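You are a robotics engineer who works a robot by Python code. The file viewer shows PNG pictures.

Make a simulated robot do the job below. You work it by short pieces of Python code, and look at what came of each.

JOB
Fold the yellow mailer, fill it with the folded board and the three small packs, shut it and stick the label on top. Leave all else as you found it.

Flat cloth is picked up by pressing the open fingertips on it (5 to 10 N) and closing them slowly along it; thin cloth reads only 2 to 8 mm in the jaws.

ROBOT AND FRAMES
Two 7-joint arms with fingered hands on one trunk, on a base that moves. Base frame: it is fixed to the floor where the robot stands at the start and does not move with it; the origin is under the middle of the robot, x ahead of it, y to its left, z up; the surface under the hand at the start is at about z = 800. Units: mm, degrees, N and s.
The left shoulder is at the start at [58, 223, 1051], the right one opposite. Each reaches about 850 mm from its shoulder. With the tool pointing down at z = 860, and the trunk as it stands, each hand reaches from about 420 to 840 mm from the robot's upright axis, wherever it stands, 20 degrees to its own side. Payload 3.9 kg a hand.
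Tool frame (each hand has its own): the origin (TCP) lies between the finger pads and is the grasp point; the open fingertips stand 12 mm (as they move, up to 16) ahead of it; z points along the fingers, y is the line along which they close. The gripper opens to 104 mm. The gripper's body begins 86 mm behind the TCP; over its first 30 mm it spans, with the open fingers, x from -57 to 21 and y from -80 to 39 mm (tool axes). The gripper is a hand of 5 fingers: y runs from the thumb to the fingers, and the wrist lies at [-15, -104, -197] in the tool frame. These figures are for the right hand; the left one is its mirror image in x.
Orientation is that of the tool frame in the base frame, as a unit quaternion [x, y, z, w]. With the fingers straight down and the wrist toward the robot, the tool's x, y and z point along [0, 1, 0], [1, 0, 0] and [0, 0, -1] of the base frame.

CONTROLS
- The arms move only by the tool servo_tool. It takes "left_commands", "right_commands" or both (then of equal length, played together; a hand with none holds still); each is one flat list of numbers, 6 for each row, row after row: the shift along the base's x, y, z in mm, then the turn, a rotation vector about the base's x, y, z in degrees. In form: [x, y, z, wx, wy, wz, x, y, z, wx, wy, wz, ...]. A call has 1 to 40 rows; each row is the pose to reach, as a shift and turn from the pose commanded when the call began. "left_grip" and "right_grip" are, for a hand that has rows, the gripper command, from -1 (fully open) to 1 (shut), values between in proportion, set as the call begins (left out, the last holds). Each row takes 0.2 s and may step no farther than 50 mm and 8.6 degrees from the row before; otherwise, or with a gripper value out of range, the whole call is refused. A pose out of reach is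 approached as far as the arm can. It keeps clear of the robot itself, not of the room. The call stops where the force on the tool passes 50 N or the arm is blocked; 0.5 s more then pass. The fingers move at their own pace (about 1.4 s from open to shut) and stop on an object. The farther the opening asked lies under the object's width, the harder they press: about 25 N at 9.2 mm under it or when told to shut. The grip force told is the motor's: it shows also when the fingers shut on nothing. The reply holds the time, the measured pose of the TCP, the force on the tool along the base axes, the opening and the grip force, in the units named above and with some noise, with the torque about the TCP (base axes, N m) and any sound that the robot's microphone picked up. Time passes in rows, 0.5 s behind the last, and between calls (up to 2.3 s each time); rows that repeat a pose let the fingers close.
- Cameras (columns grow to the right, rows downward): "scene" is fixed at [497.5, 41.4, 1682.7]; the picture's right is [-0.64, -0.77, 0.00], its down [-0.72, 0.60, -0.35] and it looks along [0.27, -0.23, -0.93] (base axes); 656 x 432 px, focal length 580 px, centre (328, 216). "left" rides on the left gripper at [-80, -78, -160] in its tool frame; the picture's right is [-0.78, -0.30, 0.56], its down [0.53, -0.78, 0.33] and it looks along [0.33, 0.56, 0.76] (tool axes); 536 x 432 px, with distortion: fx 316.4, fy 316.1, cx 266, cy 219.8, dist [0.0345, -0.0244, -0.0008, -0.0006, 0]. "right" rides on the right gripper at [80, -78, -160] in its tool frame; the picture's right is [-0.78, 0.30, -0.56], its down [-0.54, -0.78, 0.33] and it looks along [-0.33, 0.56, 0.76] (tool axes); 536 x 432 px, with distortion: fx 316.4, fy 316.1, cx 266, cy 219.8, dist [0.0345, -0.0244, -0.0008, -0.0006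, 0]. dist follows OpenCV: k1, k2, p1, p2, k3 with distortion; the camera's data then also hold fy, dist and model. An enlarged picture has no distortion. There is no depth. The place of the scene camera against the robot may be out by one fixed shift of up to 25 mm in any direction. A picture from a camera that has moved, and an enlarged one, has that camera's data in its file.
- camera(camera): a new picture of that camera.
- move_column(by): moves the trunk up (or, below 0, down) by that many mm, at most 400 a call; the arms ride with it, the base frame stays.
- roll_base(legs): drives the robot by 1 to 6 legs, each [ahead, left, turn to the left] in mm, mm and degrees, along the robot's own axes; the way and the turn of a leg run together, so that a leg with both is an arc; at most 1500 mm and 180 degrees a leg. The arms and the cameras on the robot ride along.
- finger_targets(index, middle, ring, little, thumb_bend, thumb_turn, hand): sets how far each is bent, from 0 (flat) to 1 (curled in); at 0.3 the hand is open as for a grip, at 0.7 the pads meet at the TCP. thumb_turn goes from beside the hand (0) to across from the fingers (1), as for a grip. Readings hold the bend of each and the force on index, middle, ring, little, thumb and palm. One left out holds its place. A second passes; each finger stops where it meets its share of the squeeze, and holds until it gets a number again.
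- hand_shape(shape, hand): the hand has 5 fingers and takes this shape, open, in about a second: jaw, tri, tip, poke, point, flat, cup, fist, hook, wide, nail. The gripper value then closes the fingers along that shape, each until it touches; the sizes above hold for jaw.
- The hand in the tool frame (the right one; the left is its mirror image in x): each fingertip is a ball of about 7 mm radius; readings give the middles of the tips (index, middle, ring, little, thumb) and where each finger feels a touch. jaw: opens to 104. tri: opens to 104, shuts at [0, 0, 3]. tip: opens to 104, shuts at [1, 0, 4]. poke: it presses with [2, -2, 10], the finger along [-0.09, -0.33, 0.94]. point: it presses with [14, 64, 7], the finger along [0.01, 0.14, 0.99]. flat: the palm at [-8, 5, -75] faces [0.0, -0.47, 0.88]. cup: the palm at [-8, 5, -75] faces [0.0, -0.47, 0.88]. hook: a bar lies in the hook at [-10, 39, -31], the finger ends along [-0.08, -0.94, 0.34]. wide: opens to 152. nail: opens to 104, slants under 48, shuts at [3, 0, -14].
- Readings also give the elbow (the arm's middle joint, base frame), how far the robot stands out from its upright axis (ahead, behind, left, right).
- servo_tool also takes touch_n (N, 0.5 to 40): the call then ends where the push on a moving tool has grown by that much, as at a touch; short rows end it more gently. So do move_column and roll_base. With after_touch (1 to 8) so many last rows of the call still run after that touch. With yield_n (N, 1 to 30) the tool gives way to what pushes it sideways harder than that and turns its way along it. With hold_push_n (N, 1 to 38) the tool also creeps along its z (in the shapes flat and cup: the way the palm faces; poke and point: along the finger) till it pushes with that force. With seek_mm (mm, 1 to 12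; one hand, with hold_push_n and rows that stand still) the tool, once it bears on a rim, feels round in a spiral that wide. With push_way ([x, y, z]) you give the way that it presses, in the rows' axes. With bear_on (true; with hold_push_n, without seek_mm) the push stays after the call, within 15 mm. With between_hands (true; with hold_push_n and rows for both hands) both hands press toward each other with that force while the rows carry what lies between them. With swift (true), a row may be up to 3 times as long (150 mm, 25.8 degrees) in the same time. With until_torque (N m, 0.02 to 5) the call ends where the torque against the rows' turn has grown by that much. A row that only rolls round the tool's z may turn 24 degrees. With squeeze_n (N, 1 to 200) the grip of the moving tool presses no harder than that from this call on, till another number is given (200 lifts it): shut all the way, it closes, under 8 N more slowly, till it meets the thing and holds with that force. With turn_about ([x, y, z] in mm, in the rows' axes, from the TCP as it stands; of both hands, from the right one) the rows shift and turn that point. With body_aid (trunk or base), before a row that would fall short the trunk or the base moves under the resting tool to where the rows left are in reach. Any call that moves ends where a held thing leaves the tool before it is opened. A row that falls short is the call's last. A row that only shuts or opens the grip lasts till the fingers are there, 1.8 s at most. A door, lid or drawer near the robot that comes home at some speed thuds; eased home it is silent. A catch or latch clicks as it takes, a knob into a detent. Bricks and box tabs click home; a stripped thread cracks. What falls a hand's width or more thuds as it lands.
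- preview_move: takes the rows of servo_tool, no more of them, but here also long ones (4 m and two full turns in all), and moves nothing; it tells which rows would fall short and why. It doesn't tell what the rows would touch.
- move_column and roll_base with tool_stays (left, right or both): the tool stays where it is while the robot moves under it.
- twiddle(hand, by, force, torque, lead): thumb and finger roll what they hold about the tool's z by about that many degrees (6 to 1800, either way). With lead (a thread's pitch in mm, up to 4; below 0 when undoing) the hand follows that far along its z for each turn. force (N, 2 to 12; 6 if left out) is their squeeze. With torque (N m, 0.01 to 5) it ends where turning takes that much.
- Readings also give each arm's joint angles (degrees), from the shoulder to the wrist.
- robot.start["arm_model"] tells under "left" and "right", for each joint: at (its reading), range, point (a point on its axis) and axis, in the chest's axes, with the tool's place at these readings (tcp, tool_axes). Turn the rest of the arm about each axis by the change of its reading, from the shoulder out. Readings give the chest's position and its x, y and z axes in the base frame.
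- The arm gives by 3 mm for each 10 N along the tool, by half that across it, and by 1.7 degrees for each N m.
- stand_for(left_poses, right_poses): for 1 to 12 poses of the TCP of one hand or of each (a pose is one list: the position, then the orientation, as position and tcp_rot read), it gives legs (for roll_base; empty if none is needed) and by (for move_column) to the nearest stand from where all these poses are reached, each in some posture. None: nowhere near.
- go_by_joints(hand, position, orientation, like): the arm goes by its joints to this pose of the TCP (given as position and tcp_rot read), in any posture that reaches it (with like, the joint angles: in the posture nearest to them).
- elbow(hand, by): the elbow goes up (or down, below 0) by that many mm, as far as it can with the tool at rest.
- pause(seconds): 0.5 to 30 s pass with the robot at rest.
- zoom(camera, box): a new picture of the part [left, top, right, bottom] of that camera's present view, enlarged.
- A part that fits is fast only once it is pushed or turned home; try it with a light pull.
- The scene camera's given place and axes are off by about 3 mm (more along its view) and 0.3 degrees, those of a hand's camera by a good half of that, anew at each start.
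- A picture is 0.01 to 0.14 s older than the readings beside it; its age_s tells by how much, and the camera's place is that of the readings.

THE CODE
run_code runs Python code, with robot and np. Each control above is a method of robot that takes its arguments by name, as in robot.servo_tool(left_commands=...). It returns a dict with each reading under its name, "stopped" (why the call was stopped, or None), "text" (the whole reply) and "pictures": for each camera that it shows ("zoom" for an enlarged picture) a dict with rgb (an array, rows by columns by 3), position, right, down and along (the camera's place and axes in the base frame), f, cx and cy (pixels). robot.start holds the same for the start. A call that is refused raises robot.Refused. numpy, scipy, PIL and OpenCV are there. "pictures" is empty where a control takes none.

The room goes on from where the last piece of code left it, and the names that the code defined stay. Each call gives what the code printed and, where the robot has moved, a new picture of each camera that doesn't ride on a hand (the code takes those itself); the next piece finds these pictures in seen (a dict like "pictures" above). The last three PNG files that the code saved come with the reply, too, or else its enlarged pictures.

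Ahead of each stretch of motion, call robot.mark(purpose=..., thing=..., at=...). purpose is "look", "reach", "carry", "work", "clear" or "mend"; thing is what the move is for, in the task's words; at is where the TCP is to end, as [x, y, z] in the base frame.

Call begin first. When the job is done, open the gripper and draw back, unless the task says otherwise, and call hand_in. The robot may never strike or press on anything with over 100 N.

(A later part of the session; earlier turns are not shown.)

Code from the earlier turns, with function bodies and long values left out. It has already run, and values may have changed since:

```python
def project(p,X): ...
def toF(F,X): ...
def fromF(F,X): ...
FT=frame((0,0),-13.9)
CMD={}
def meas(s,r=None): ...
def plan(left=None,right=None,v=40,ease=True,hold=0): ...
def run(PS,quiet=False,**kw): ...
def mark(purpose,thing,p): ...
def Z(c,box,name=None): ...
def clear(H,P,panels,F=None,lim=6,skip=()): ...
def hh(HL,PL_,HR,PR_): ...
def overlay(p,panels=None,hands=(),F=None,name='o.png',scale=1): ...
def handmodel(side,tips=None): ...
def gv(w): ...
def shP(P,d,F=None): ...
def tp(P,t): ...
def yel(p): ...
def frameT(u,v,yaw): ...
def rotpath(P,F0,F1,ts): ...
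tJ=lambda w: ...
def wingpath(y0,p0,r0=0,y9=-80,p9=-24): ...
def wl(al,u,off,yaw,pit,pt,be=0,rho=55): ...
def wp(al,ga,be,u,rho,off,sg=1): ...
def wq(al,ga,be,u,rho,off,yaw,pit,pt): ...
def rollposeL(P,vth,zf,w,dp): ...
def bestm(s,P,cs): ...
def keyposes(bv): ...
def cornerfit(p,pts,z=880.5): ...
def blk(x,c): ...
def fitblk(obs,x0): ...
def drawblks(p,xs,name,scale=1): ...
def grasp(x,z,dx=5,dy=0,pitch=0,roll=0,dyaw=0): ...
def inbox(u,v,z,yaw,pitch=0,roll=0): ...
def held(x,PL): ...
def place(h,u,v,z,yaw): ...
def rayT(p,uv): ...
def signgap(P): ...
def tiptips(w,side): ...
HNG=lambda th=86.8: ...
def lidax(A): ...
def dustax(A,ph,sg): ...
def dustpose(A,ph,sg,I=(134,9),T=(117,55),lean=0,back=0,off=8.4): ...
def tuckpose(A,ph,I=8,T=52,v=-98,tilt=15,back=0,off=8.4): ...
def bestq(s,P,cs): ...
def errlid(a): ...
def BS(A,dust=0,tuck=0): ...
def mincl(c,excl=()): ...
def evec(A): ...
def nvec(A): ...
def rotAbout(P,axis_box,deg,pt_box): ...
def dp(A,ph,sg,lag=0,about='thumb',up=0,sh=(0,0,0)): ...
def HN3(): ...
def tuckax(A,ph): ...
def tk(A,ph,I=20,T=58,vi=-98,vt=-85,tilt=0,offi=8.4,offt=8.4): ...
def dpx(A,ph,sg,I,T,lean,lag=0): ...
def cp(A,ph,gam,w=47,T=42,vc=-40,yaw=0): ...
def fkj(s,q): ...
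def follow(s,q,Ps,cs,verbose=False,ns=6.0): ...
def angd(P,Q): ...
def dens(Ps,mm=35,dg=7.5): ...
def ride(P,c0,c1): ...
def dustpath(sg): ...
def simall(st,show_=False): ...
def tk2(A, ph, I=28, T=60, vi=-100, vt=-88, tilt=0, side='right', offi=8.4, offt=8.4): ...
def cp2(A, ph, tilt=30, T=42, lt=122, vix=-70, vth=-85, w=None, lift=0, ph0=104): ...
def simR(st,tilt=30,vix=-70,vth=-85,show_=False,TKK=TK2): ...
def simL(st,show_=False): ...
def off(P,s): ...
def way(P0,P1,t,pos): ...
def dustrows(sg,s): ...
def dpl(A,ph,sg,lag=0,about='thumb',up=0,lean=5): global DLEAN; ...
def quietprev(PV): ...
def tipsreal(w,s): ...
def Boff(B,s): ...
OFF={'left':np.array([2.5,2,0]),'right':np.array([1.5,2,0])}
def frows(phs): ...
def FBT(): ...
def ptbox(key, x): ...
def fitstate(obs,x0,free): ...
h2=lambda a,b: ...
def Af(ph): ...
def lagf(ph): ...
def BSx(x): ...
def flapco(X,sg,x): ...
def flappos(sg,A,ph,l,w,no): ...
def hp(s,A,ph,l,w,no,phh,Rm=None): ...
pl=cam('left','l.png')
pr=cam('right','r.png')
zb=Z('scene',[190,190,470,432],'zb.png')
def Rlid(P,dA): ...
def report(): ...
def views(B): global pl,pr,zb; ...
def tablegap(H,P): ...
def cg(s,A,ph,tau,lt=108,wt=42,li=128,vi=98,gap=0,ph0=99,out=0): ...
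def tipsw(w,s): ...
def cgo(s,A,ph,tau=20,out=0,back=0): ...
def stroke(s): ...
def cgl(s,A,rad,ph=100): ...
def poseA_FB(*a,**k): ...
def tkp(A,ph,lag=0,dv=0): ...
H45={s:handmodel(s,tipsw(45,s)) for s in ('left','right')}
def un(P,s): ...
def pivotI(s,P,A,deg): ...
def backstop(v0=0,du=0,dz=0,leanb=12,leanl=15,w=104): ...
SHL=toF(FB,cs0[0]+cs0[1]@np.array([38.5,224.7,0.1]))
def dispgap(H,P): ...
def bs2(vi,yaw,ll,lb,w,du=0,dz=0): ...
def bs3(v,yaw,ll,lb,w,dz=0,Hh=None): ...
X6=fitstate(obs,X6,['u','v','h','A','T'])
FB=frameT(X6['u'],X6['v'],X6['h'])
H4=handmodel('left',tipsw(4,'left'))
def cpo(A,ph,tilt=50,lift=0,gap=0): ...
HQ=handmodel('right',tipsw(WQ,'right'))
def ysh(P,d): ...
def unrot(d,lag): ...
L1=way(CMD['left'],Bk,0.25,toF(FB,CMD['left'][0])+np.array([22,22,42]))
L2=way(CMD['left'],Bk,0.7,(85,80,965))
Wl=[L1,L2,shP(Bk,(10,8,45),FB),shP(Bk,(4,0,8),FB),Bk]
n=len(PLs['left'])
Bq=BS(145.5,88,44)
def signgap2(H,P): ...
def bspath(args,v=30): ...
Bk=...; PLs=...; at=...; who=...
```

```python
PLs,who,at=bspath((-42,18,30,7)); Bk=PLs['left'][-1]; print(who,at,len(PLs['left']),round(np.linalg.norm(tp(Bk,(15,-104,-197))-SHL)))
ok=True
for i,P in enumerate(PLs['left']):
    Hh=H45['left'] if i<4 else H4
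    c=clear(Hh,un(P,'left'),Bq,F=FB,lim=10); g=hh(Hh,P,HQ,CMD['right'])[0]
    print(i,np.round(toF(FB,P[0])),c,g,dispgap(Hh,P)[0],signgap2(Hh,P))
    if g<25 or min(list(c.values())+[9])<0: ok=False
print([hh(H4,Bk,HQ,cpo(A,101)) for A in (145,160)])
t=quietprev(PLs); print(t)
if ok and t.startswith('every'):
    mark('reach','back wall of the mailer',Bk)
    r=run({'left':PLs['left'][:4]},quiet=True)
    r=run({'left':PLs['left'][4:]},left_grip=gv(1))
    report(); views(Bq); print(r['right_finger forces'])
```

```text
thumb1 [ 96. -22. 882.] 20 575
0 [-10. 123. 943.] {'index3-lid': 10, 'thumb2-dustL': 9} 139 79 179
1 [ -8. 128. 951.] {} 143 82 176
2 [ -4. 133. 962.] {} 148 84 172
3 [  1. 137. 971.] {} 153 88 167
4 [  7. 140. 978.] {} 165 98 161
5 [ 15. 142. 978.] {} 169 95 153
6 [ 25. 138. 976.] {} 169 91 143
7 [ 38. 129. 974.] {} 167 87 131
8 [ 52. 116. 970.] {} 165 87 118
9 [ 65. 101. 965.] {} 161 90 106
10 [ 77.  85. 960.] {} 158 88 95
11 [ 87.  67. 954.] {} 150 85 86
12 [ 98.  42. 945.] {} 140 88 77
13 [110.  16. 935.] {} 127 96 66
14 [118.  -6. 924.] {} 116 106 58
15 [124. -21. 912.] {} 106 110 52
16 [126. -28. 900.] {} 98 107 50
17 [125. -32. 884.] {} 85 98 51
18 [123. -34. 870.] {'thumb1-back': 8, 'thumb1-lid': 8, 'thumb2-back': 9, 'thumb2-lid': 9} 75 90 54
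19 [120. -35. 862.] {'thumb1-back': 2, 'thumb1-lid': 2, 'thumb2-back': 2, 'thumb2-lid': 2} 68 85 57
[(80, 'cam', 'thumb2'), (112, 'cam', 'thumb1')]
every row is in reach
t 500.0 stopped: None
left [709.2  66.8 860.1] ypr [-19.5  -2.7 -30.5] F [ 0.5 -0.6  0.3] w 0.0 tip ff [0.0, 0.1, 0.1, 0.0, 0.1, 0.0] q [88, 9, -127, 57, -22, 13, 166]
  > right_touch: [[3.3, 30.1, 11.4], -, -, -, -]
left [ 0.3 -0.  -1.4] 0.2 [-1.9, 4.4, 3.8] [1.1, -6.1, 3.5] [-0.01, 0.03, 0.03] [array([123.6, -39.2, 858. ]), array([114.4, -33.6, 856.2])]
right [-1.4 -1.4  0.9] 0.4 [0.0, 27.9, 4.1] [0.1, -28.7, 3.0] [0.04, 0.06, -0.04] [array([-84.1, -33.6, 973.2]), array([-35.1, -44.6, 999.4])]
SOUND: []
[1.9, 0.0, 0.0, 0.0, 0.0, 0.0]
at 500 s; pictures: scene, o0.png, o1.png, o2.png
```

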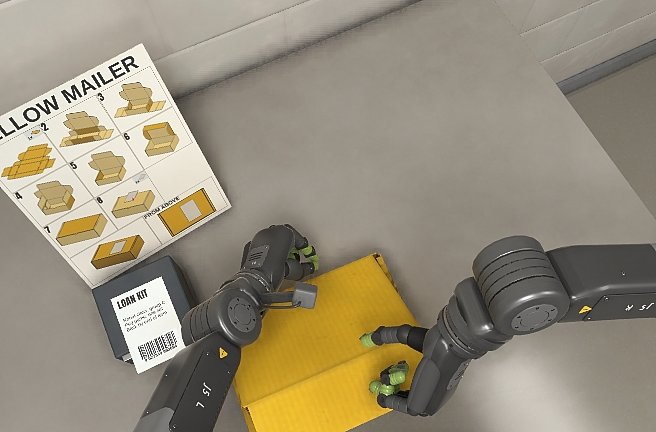

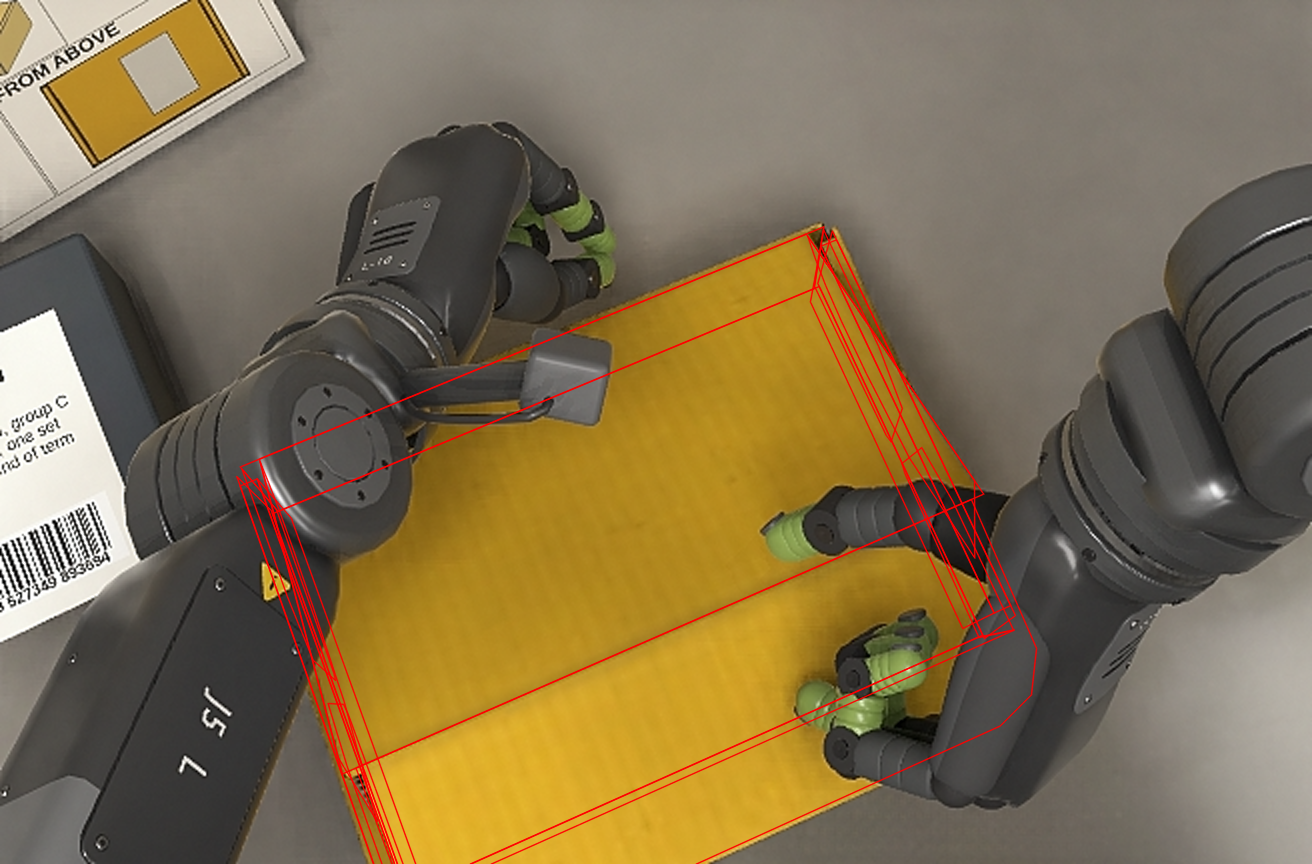

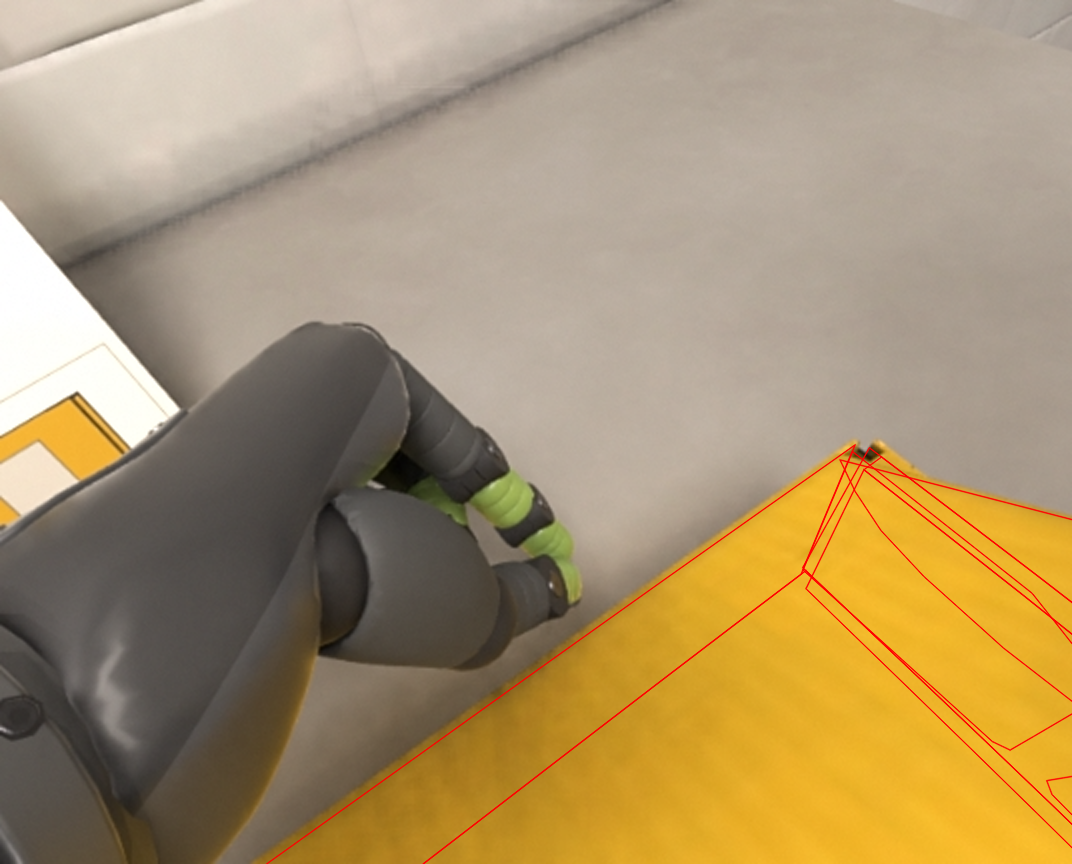

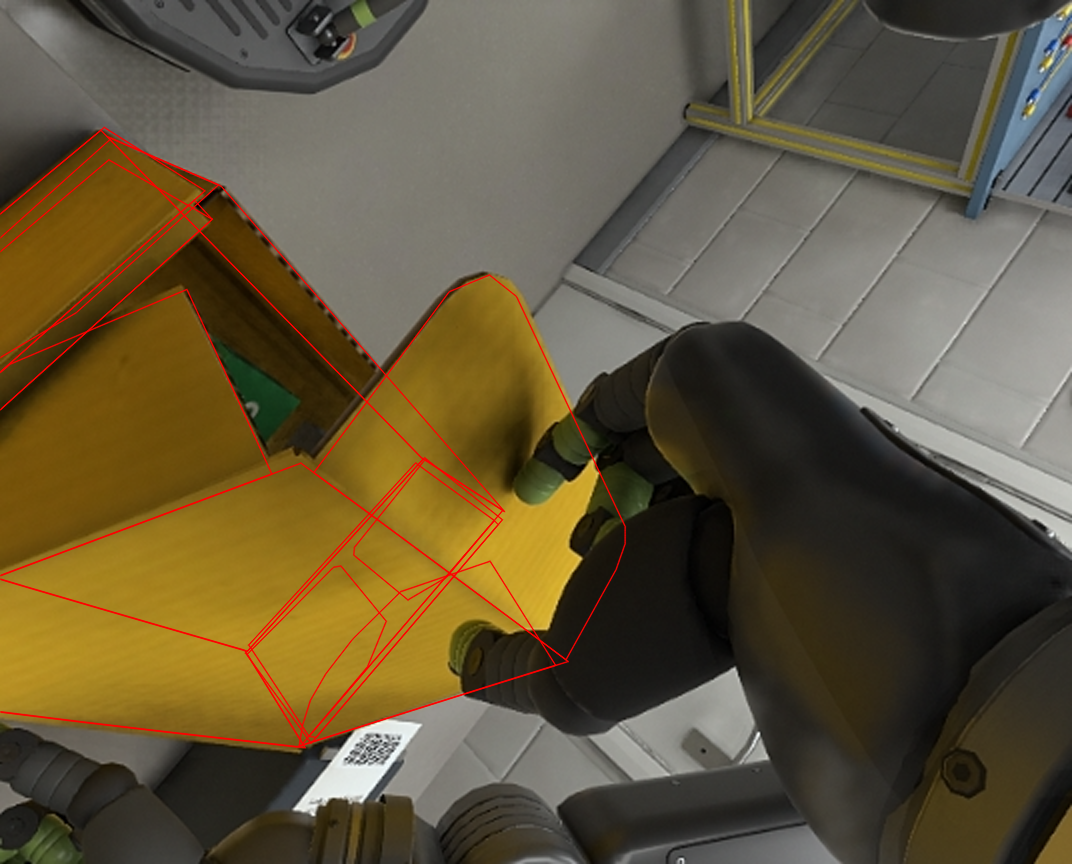

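```python
PS={'right':[shP(cpo(A,ph),(du,0,0),FB) for A,ph,du in ((144,54,0),(144.5,62,0.5),(145,71,2),(145.5,80,4),(146,88,6),(146,94,7.5),(146,98,8))]}
print(quietprev(PS))
mark('work','front flap of the lid',PS['right'][-1])
r=run(PS)
report(); print(r['left_finger forces'],r['left_ft_force'])
FBq=FB; FB=frameT(X6['u']+7.5,X6['v']-0.4,X6['h'])
X8=dict(X6,u=X6['u']+7.5,A=146,T=96)
views(BSx(X8))
```

```text
every row is in reach
t 502.0 stopped: None
right [547.8  68.2 952. ] ypr [165.2  28.6 -45.7] F [-0.3  0.9  1.6] w 40.1 tip ff [2.7, 0.0, 0.0, 0.0, 0.0, 0.0] q [64, 41, -69, 107, -86, 67, 51]
  > right_touch: [[2.2, 29.1, 11.1], -, -, -, -]
left [ 0.4 -0.1 -1. ] 0.3 [-7.3, 0.4, 2.8] [3.7, -2.5, 1.7] [-0.06, 0.0, -0.02] [array([118.5, -42.1, 861.8]), array([118.8, -31.7, 857. ])]
right [-0.9 -1.5 -1. ] 0.3 [0.7, 26.5, 4.5] [0.1, -28.7, 3.0] [0.04, 0.03, 0.02] [array([-61.5, -34.2, 936.1]), array([-15. , -44.7, 963.9])]
SOUND: []
[0.1, 0.0, 0.0, 0.0, 0.0, 0.0] [0.0, -0.5, 0.0]
at 504 s; pictures: scene, o0.png, o1.png, o2.png
```

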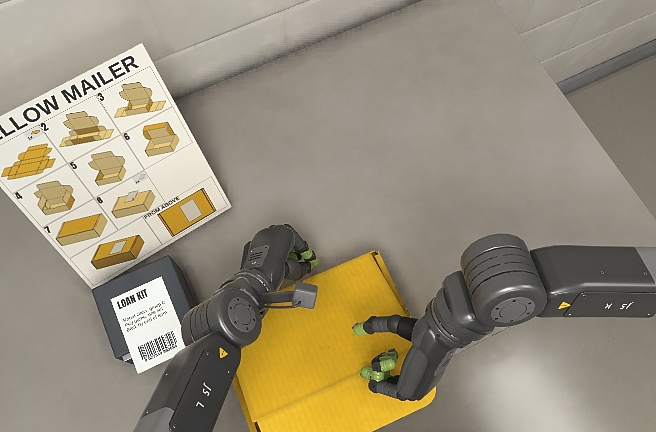

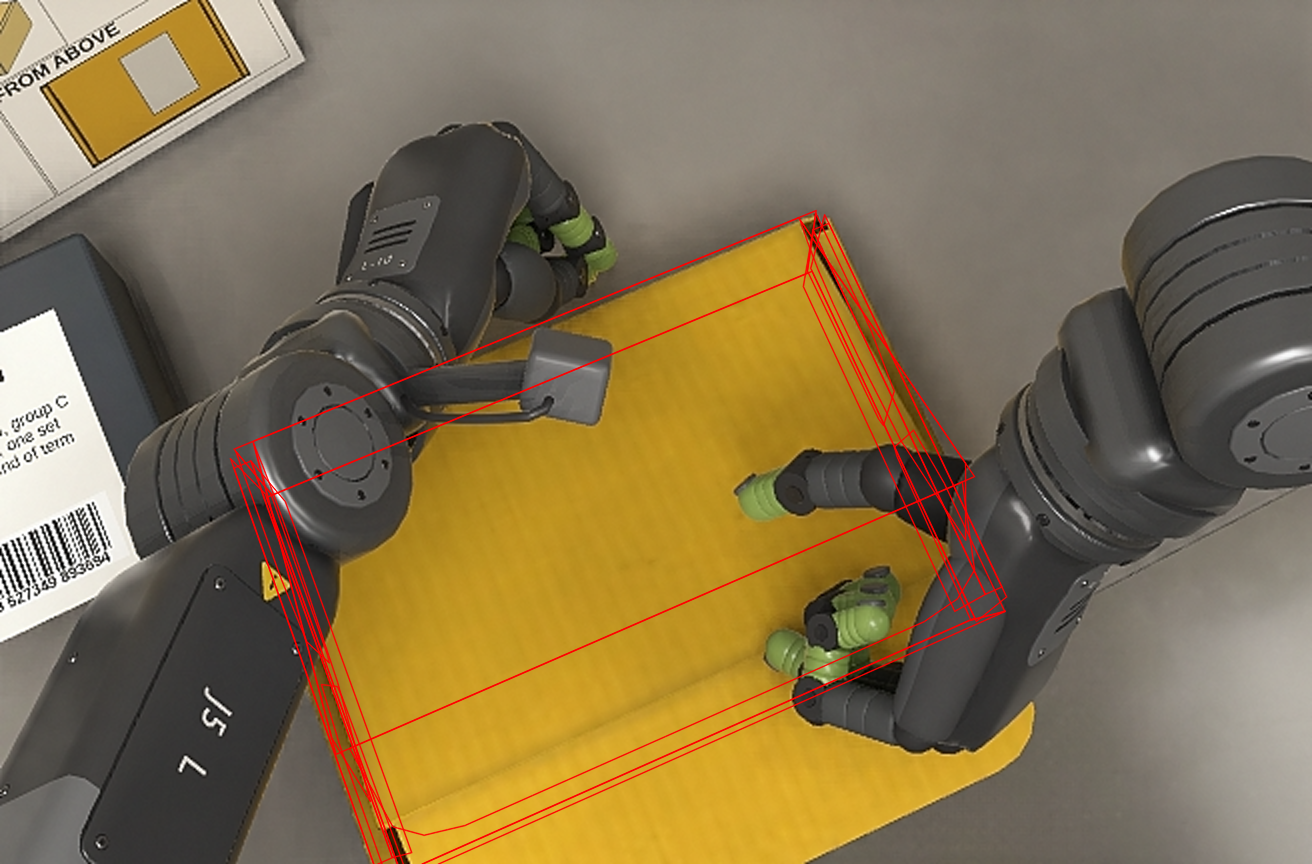

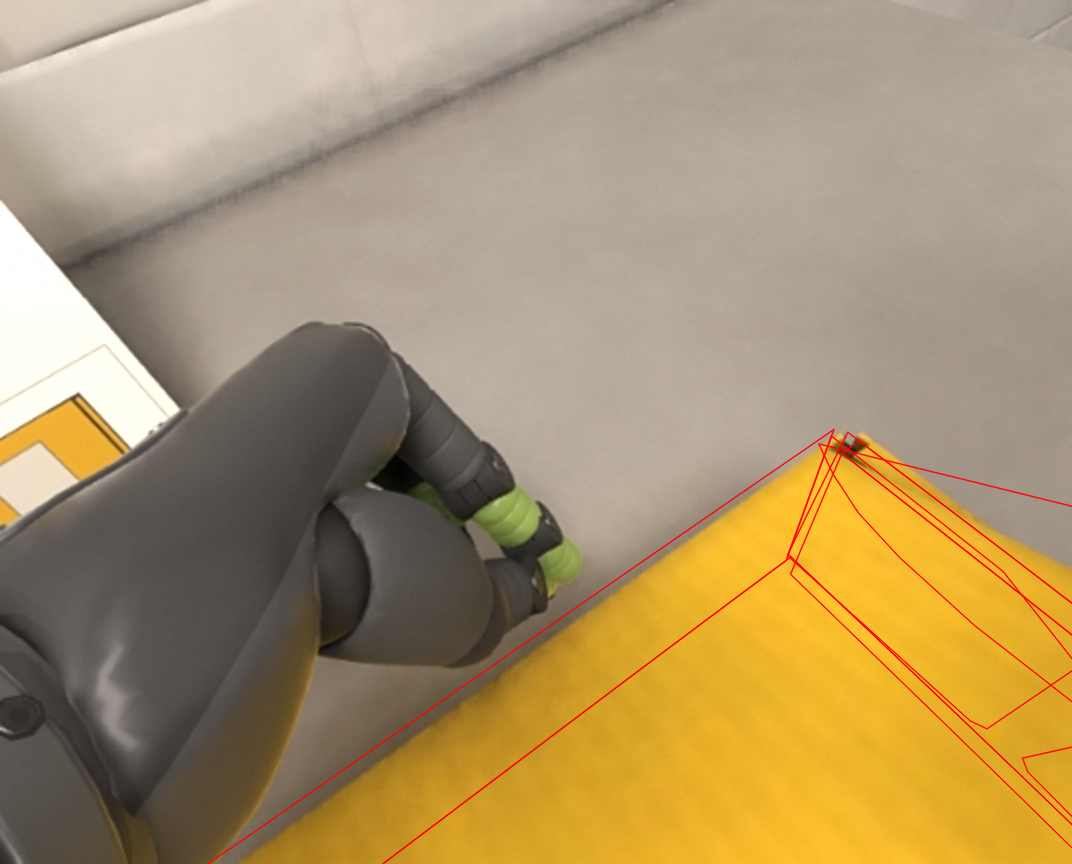

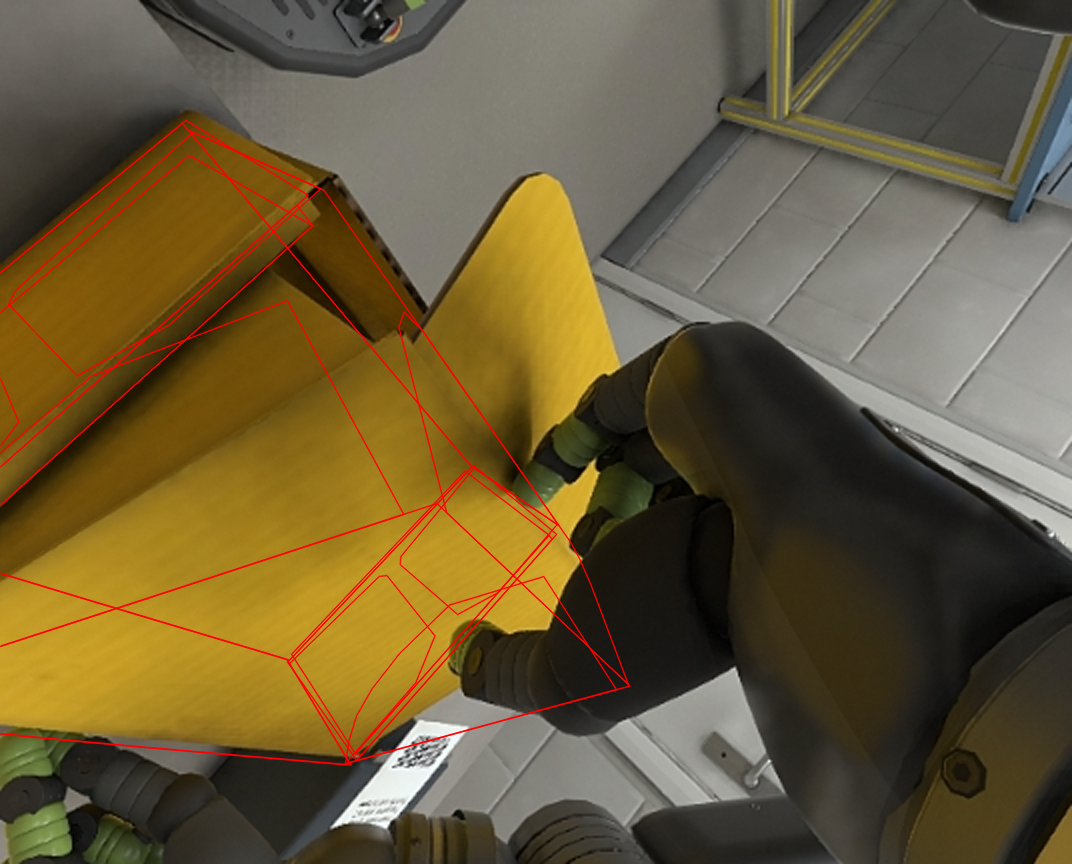

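```python
obs=[(zb,None,('lid',159,116.7),h2(383,829)),(zb,None,('fix',(82,-128,880.5)),h2(832,220)),(zb,None,('tuck',56,-112),h2(1033,745)),
     (pl,'left',('fix',(82,-128,880.5)),h2(864,433)),(pl,'left',('lid',0,-116.7),h2(838,436)),
     (pr,'right',('lid',159,-116.7),h2(398,332)),(pr,'right',('fix',(-87,-120,878)),h2(331,176)),(pr,'right',('tuck',67,-104),h2(538,174)),(pr,'right',('lid',0,116.7),h2(350,763))]
X9=fitstate(obs,dict(X8,A=162,T=35),['u','v','h','A','T']); print({k:round(float(v),1) for k,v in X9.items()})
FB=frameT(X9['u'],X9['v'],X9['h'])
def tuckco(X,x):
    O,wd,ni=tuckax(x['A'],x['T']); d=X-O; return np.round([d@wd,d@ni,d[1]],1)
print(tuckco(tp(meas('right'),r['right_fingertips'][0])-OFF['right'],X9))
CE=dict(T=72,lt=138,vix=-30,vth=-40,ph0=101)
def ce(A,ph,tilt=50,gap=0,dT=0,fol=1.0):
    P,w=cp2(A,101,tilt,**CE); O,wd,ni=tuckax(A,ph)
    P=rotAbout(P,(0,-1,0),ph-101,O)
    if fol!=1: P=rotAbout(P,(0,-1,0),(1-fol)*(101-ph),tp(P,tiptips(w,'right')[0]))
    return shP(P,OFF['right']-gap*ni+dT*wd,FB)
_,WE=cp2(147,101,50,**CE); print('open',WE)
HE=handmodel('right',tipsw(WE,'right'))
for fol in (1,0.7):
  for A,ph in ((147,30),(147,65),(147,101)):
    P=ce(A,ph,fol=fol); O,wd,ni=tuckax(A,ph)
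    print(fol,A,ph,clear(HE,un(P,'right'),BS(A,88,ph),F=FB,lim=9),hh(H4,CMD['left'],HE,P),np.round(tp(P,(-15,-104,-197))),'n tool',np.round(P[1].T@FB[1]@ni,2),round(angd(P,CMD['right'])),quietprev({'right':[P]})[:60])
```

```text
[[-1.3, -1.2], [0.3, 0.0], [1.7, -14.9], [0.4, 0.5], [-3.6, 3.9], [-0.2, -1.0], [2.3, 4.0], [0.1, -1.9], [-1.8, -4.0]]
{'u': 594.2, 'v': 105.9, 'h': -2.7, 'A': 162.1, 'L': 88.0, 'R': 88.0, 'T': 35.2}
[ -1.6  -7.4 -34.7]
open 67.76312509099388
1 147 30 {'index3-tuck': 0, 'thumb1-lid': -8, 'thumb1-tuck': 4, 'thumb2-lid': -9, 'thumb2-tuck': 5} (58, 'cam', 'palm') [  69. -162. 1073.] n tool [ 0.6 -0.4  0.7] 54 every row is in reach
1 147 65 {'index3-tuck': 0, 'thumb1-lid': 0, 'thumb1-tuck': 4, 'thumb2-lid': -7, 'thumb2-tuck': 5} (89, 'cam', 'thumb1') [ -13. -162. 1120.] n tool [ 0.6 -0.4  0.7] 20 every row is in reach
1 147 101 {'index3-tuck': 0, 'thumb1-lid': 4, 'thumb1-tuck': 4, 'thumb2-lid': 0, 'thumb2-tuck': 5} (82, 'cam', 'thumb2') [-109. -162. 1110.] n tool [ 0.6 -0.4  0.7] 17 every row is in reach
0.7 147 30 {'index3-tuck': 0, 'thumb2-lid': 5, 'thumb2-tuck': 5} (76, 'cam', 'thumb1') [  22. -162. 1134.] n tool [ 0.6 -0.   0.8] 33 every row is in reach
0.7 147 65 {'index3-tuck': 0, 'thumb1-lid': 9, 'thumb1-tuck': 9, 'thumb2-lid': -3, 'thumb2-tuck': 2} (85, 'cam', 'thumb2') [ -49. -162. 1135.] n tool [ 0.6 -0.2  0.8] 9 every row is in reach
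0.7 147 101 {'index3-tuck': 0, 'thumb1-lid': 4, 'thumb1-tuck': 4, 'thumb2-lid': 0, 'thumb2-tuck': 5} (82, 'cam', 'thumb2') [-109. -162. 1110.] n tool [ 0.6 -0.4  0.7] 17 every row is in reach
at 508 s; pictures: scene
```

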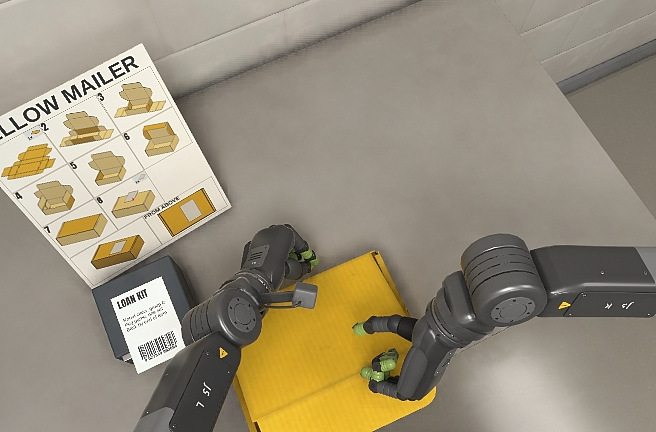

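```python
CE=dict(T=72,lt=138,vix=-30,vth=-40,ph0=101)
WE2=71
def ce(A,ph,tilt=50,gap=0,dT=0,fol=0.5):
    P,w=cp2(A,101,tilt,**CE); O,wd,ni=tuckax(A,ph)
    P=(P[0]-P[1][:,1]*(WE2-w)/2,P[1])
    P=rotAbout(P,(0,-1,0),ph-101,O)
    P=rotAbout(P,(0,-1,0),(1-fol)*(101-ph),tp(P,tiptips(WE2,'right')[0]))
    return shP(P,OFF['right']-gap*ni+dT*wd,FB)
HE=handmodel('right',tipsw(WE2,'right'))
for A,ph in ((147,33),(147,50),(147,65),(147,80),(147,101)):
    print(A,ph,clear(HE,un(ce(A,ph),'right'),BS(A,88,ph),F=FB,lim=9))
Hov=ce(144,33,gap=10)
P1=way(CMD['right'],Hov,0.3,toF(FB,CMD['right'][0])+np.array([2,0,38]))
PS=plan(right=[P1,Hov],v=22); n=len(PS['right'])
print(n,[np.round(toF(FB,P[0])) for P in PS['right']],quietprev(PS))
mark('mend','front flap of the lid',Hov)
r=run({'right':PS['right'][:3]},quiet=True)
r=run({'right':PS['right'][3:],'left':[CMD['left']]*(n-3)},right_grip=gv(WE2),left_grip=gv(7))
X10=dict(X9,A=150,T=33)
report(); views(BSx(X10))
```

```text
147 33 {'index3-tuck': 0}
147 50 {'index3-tuck': 0}
147 65 {'index3-tuck': 0, 'thumb2-lid': 6, 'thumb2-tuck': 6}
147 80 {'index3-tuck': 0, 'thumb2-lid': 2, 'thumb2-tuck': 5}
147 101 {'index3-tuck': 0, 'thumb1-lid': 7, 'thumb1-tuck': 7, 'thumb2-lid': 4, 'thumb2-tuck': 7}
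7 [array([-43., -38., 965.]), array([-42., -38., 983.]), array([-42., -38., 993.]), array([ -47.,  -38., 1000.]), array([ -55.,  -37., 1004.]), array([ -65.,  -36., 1005.]), array([ -71.,  -35., 1006.])] every row is in reach
t 513.1 stopped: None
right [ 520.7   74.5 1005.6] ypr [170.4   9.1 -40.6] F [ 0.1 -0.6 -0.5] w 71.4 tip ff [0.0, 0.1, 0.1, 0.1, 0.0, 0.1] q [70, 35, -65, 98, -65, 82, 55]
left [710.4  66.8 859.9] ypr [-19.5  -2.6 -30.5] F [ 1.  -0.3  0.5] w 7.3 tip ff [0.0, 0.0, 0.1, 0.1, 1.3, 0.0] q [88, 9, -127, 57, -22, 13, 166]
  > left_touch: [-, -, -, -, [-2.0, -31.0, -21.7]]
left [ 1.4  0.  -1.6] 0.2 [-0.8, 9.8, 3.6] [0.4, -9.1, 3.6] [0.04, -0.01, -0.02] [array([126.6, -38.8, 857.7]), array([108.9, -32.3, 856.2])]
right [-0.7  0.1 -0.2] 0.6 [-0.6, 40.9, 3.6] [0.4, -43.1, 3.2] [0.01, 0.02, -0.01] [array([-111.4,  -27.3,  996.8]), array([ -29.1,  -38.2, 1009.8])]
SOUND: []
at 513 s; pictures: scene, o0.png, o1.png, o2.png
```

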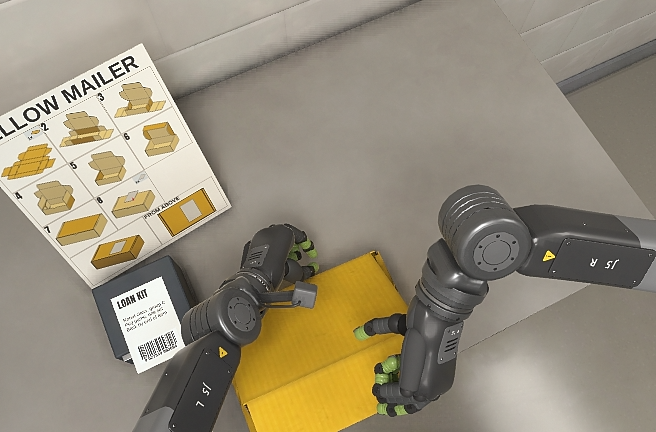

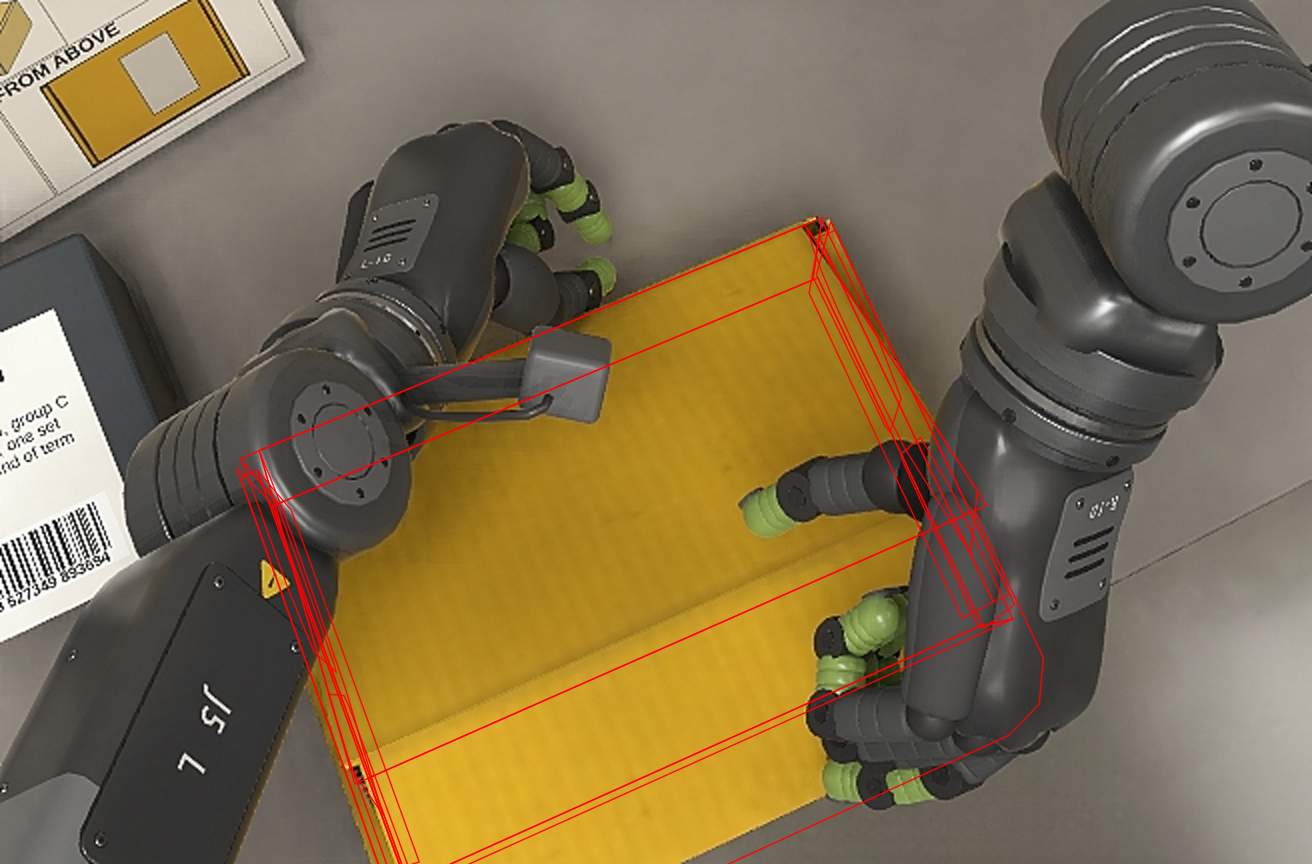

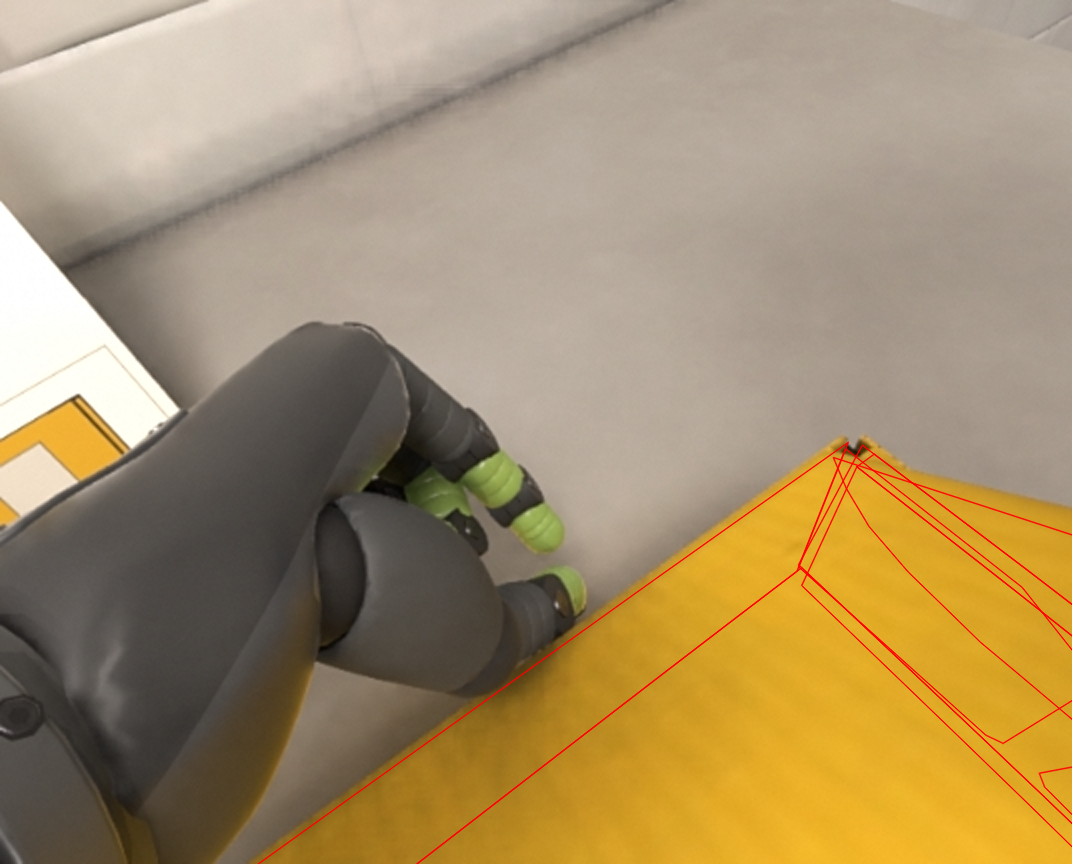

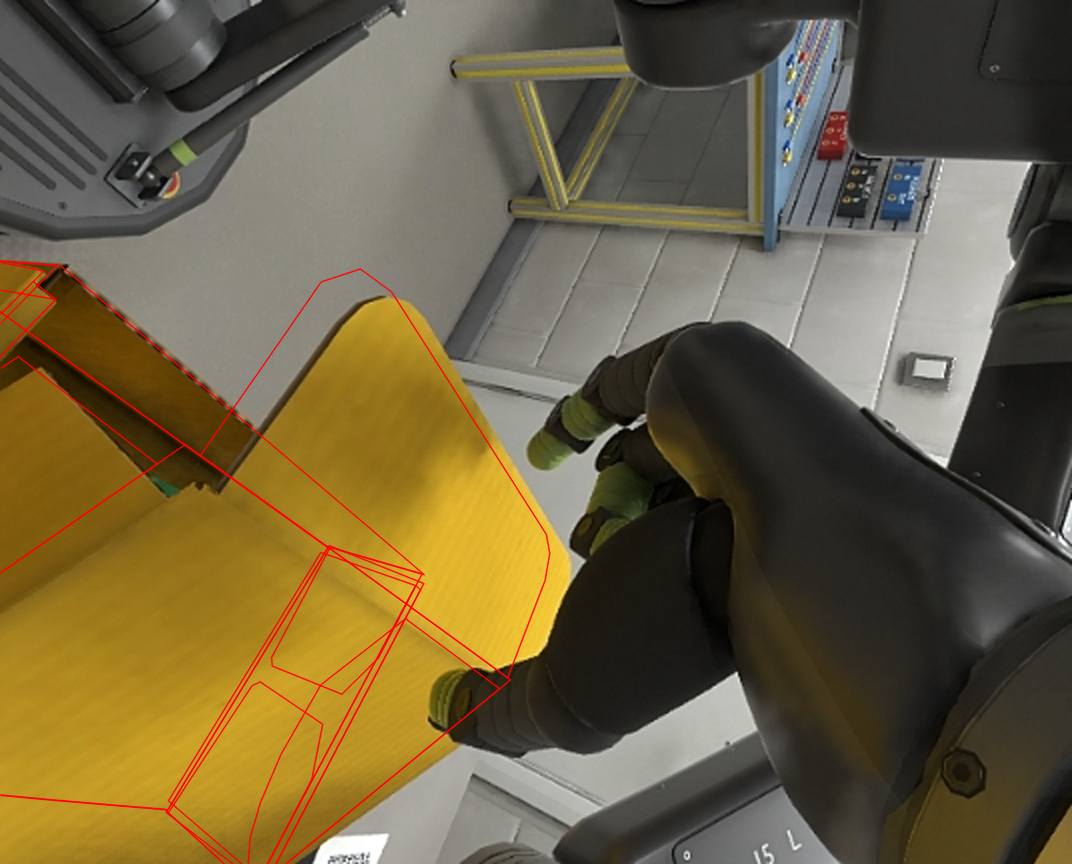

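```python
obs=[(zb,None,('lid',159,116.7),h2(345,767)),(zb,None,('fix',(82,-128,880.5)),h2(833,221)),
     (pl,'left',('fix',(82,-128,880.5)),h2(870,437)),
     (pr,'right',('lid',159,-116.7),h2(197,484)),(pr,'right',('fix',(-87,-120,878)),h2(67,265)),(pr,'right',('tuck',71.5,-90),h2(403,300)),(pr,'right',('tuck',71.5,90),h2(570,562)),(pr,'right',('dust',-1,128,68),h2(39,367))]
X10=fitstate(obs,dict(X10,A=146,T=35),['u','v','A','T']); print({k:round(float(v),1) for k,v in X10.items()})
FB=frameT(X10['u'],X10['v'],X10['h'])
zs=Z('scene',[330,360,430,432],'zs.png'); zr=Z('right',[170,130,330,300],'zr.png')
B=BSx(X10)
overlay(zs,B,[],F=FB,name='o0.png',scale=1.5); overlay(zr,Boff(B,'right'),[],F=FB,name='o1.png',scale=1.5)
Pm=meas('right'); ti=Pm[0]+Pm[1]@np.array(r['right_fingertips'][0])
print(1.5*project(zs,ti-FB[1]@OFF['right']),1.5*project(zr,ti),tuckco(toF(FB,ti)-OFF['right'],X10))
```

```text
[[-0.0, -3.3], [1.3, -0.6], [0.3, 0.8], [-0.6, -0.1], [0.9, 2.5], [5.3, 4.0], [-1.3, -3.9], [-0.1, -1.5]]
{'u': 593.8, 'v': 104.5, 'h': -2.7, 'A': 144.8, 'L': 88.0, 'R': 88.0, 'T': 34.7}
[507.4 415.4] [495. 373.] [ 68.3 -24.6 -27.9]
at 513 s; pictures: zr.png, o0.png, o1.png
```

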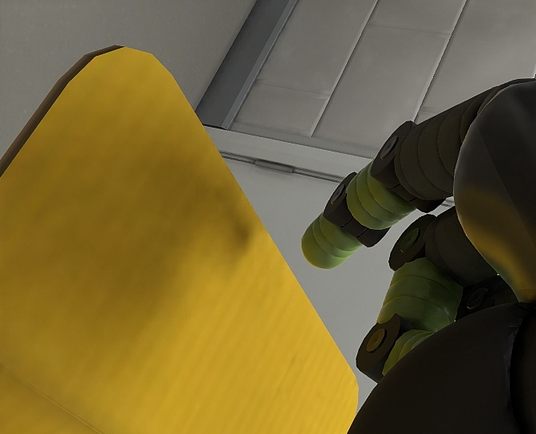

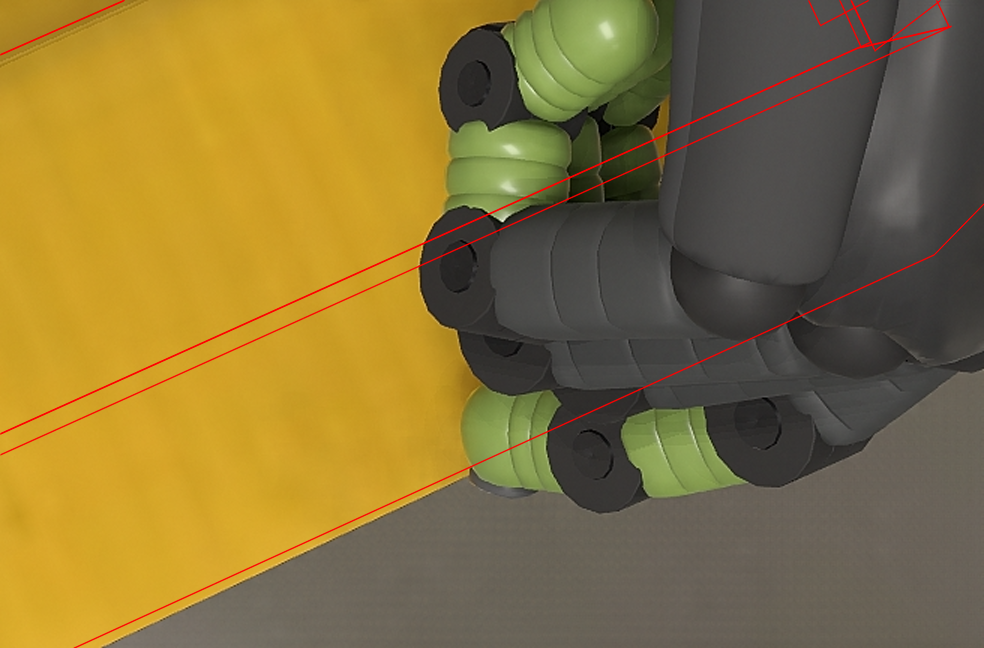

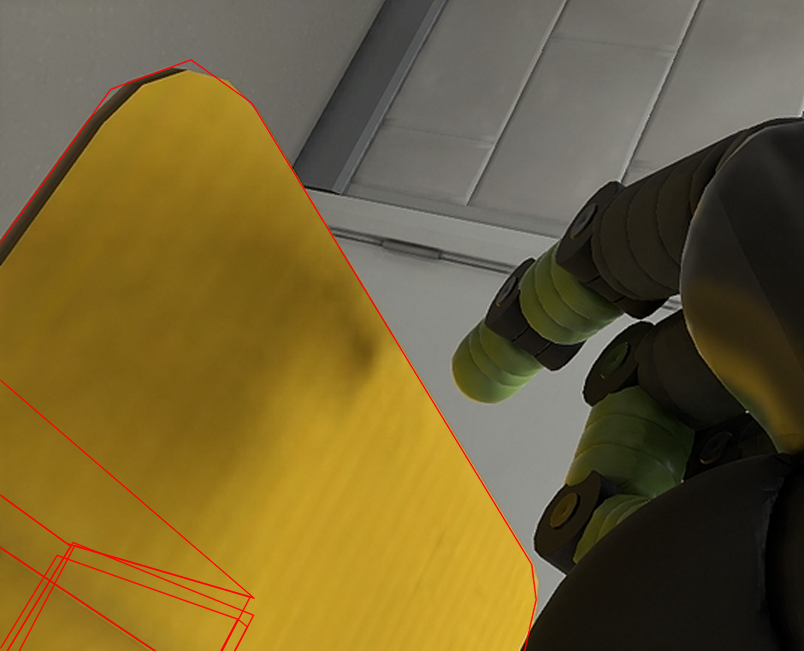

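```python
def ce2(A,ph,b0=30,gap=0,du=0):
    dl=min(34,101-ph); beta=np.radians(b0-(34-dl))
    P,w=cp2(A,101,50,**CE); O,wd,ni=tuckax(A,ph)
    Rm=rotAbout(P,(0,-1,0),ph-101+dl,O)[1]
    t,nn=(71.5+7.3*np.sin(beta),-1.5-7.3*np.cos(beta)) if beta>0 else (71.5+7.3*beta,-8.8)
    X=O+t*wd+(nn-gap)*ni+np.array([du,-30,0])+OFF['right']
    return (fromF(FB,X)-Rm@np.array(r['right_fingertips'][0]),Rm)
sch=[(144.8,34.7,10,0),(144.8,34.7,4,0),(144.8,35.5,0,0),(145,40,0,0),(145.3,47,0,0.3),(145.6,54.5,0,0.6),(146,62,0,1),(146.3,70,0,1.3),(146.6,78,0,1.5),(147,86,0,1.5),(147,93,0,1.5),(147,98,0,1.5),(147,100,0,1.5)]
PS={'right':[ce2(A,ph,30,g,du) for A,ph,g,du in sch]}
for (A,ph,g,du),P in zip(sch,PS['right']): print(ph,clear(HE,un(shP(P,(-du,0,0),FB),'right'),BS(A,88,ph),F=FB,lim=7),hh(H4,CMD['left'],HE,P)[0])
print(np.round(toF(FB,PS['right'][0][0])-toF(FB,CMD['right'][0]),1),angd(PS['right'][0],CMD['right']),quietprev(PS))
mark('work','front flap of the lid',PS['right'][-1])
r=run(PS)
X11=dict(X10,A=147,T=99)
report(); print(r['left_finger forces'],r['left_ft_force']); views(BSx(X11))
```

```text
34.7 {} 63
34.7 {'index3-tuck': 3} 66
35.5 {'index3-tuck': 0} 68
40 {'index3-tuck': 0} 70
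47 {'index3-tuck': 0} 73
54.5 {'index3-tuck': 0} 76
62 {'index3-tuck': 0} 79
70 {'index3-tuck': 0} 82
78 {'index3-tuck': 0, 'thumb2-lid': 6, 'thumb2-tuck': 6} 83
86 {'index3-tuck': 0, 'thumb2-lid': 1, 'thumb2-tuck': 2} 83
93 {'index3-tuck': 0, 'thumb1-lid': 6, 'thumb1-tuck': 6, 'thumb2-lid': 1, 'thumb2-tuck': 3} 83
98 {'index3-tuck': 0, 'thumb1-lid': 5, 'thumb1-tuck': 5, 'thumb2-lid': 2, 'thumb2-tuck': 5} 82
100 {'index3-tuck': 0, 'thumb1-lid': 5, 'thumb1-tuck': 5, 'thumb2-lid': 2, 'thumb2-tuck': 6} 82
[-8.1 -2.1 -5.4] 2.5000000000000355 every row is in reach
t 516.5 stopped: None
right [534.6  71.8 935.2] ypr [167.4  45.3 -47. ] F [-3.3 -0.6  1.3] w 72.1 tip ff [1.8, 2.4, 0.0, 0.0, 0.0, 0.0] q [62, 43, -74, 118, -107, 60, 55]
  > left_touch: [-, -, -, -, [-2.4, -31.6, -22.1]]
  > right_touch: [[2.7, 39.5, -29.8], [-7.5, 33.7, -23.7], -, -, -]
left [ 1.4  0.1 -0.4] 0.2 [-0.8, 9.8, 3.6] [0.9, -9.8, 1.9] [0.03, 0.13, -0.07] [array([126.9, -37.3, 858.9]), array([108.8, -29.4, 858.6])]
right [-2.9  0.3  0.2] 0.4 [-0.7, 43.5, 4.4] [-0.4, -43.1, 3.2] [0.0, 0.04, 0.01] [array([-85.3, -26.8, 902.5]), array([-26. , -38.3, 964.5])]
SOUND: []
[0.1, 0.1, 0.0, 0.0, 3.9, 0.0] [4.9, -0.8, 0.4]
at 516 s; pictures: scene, o0.png, o1.png, o2.png
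```

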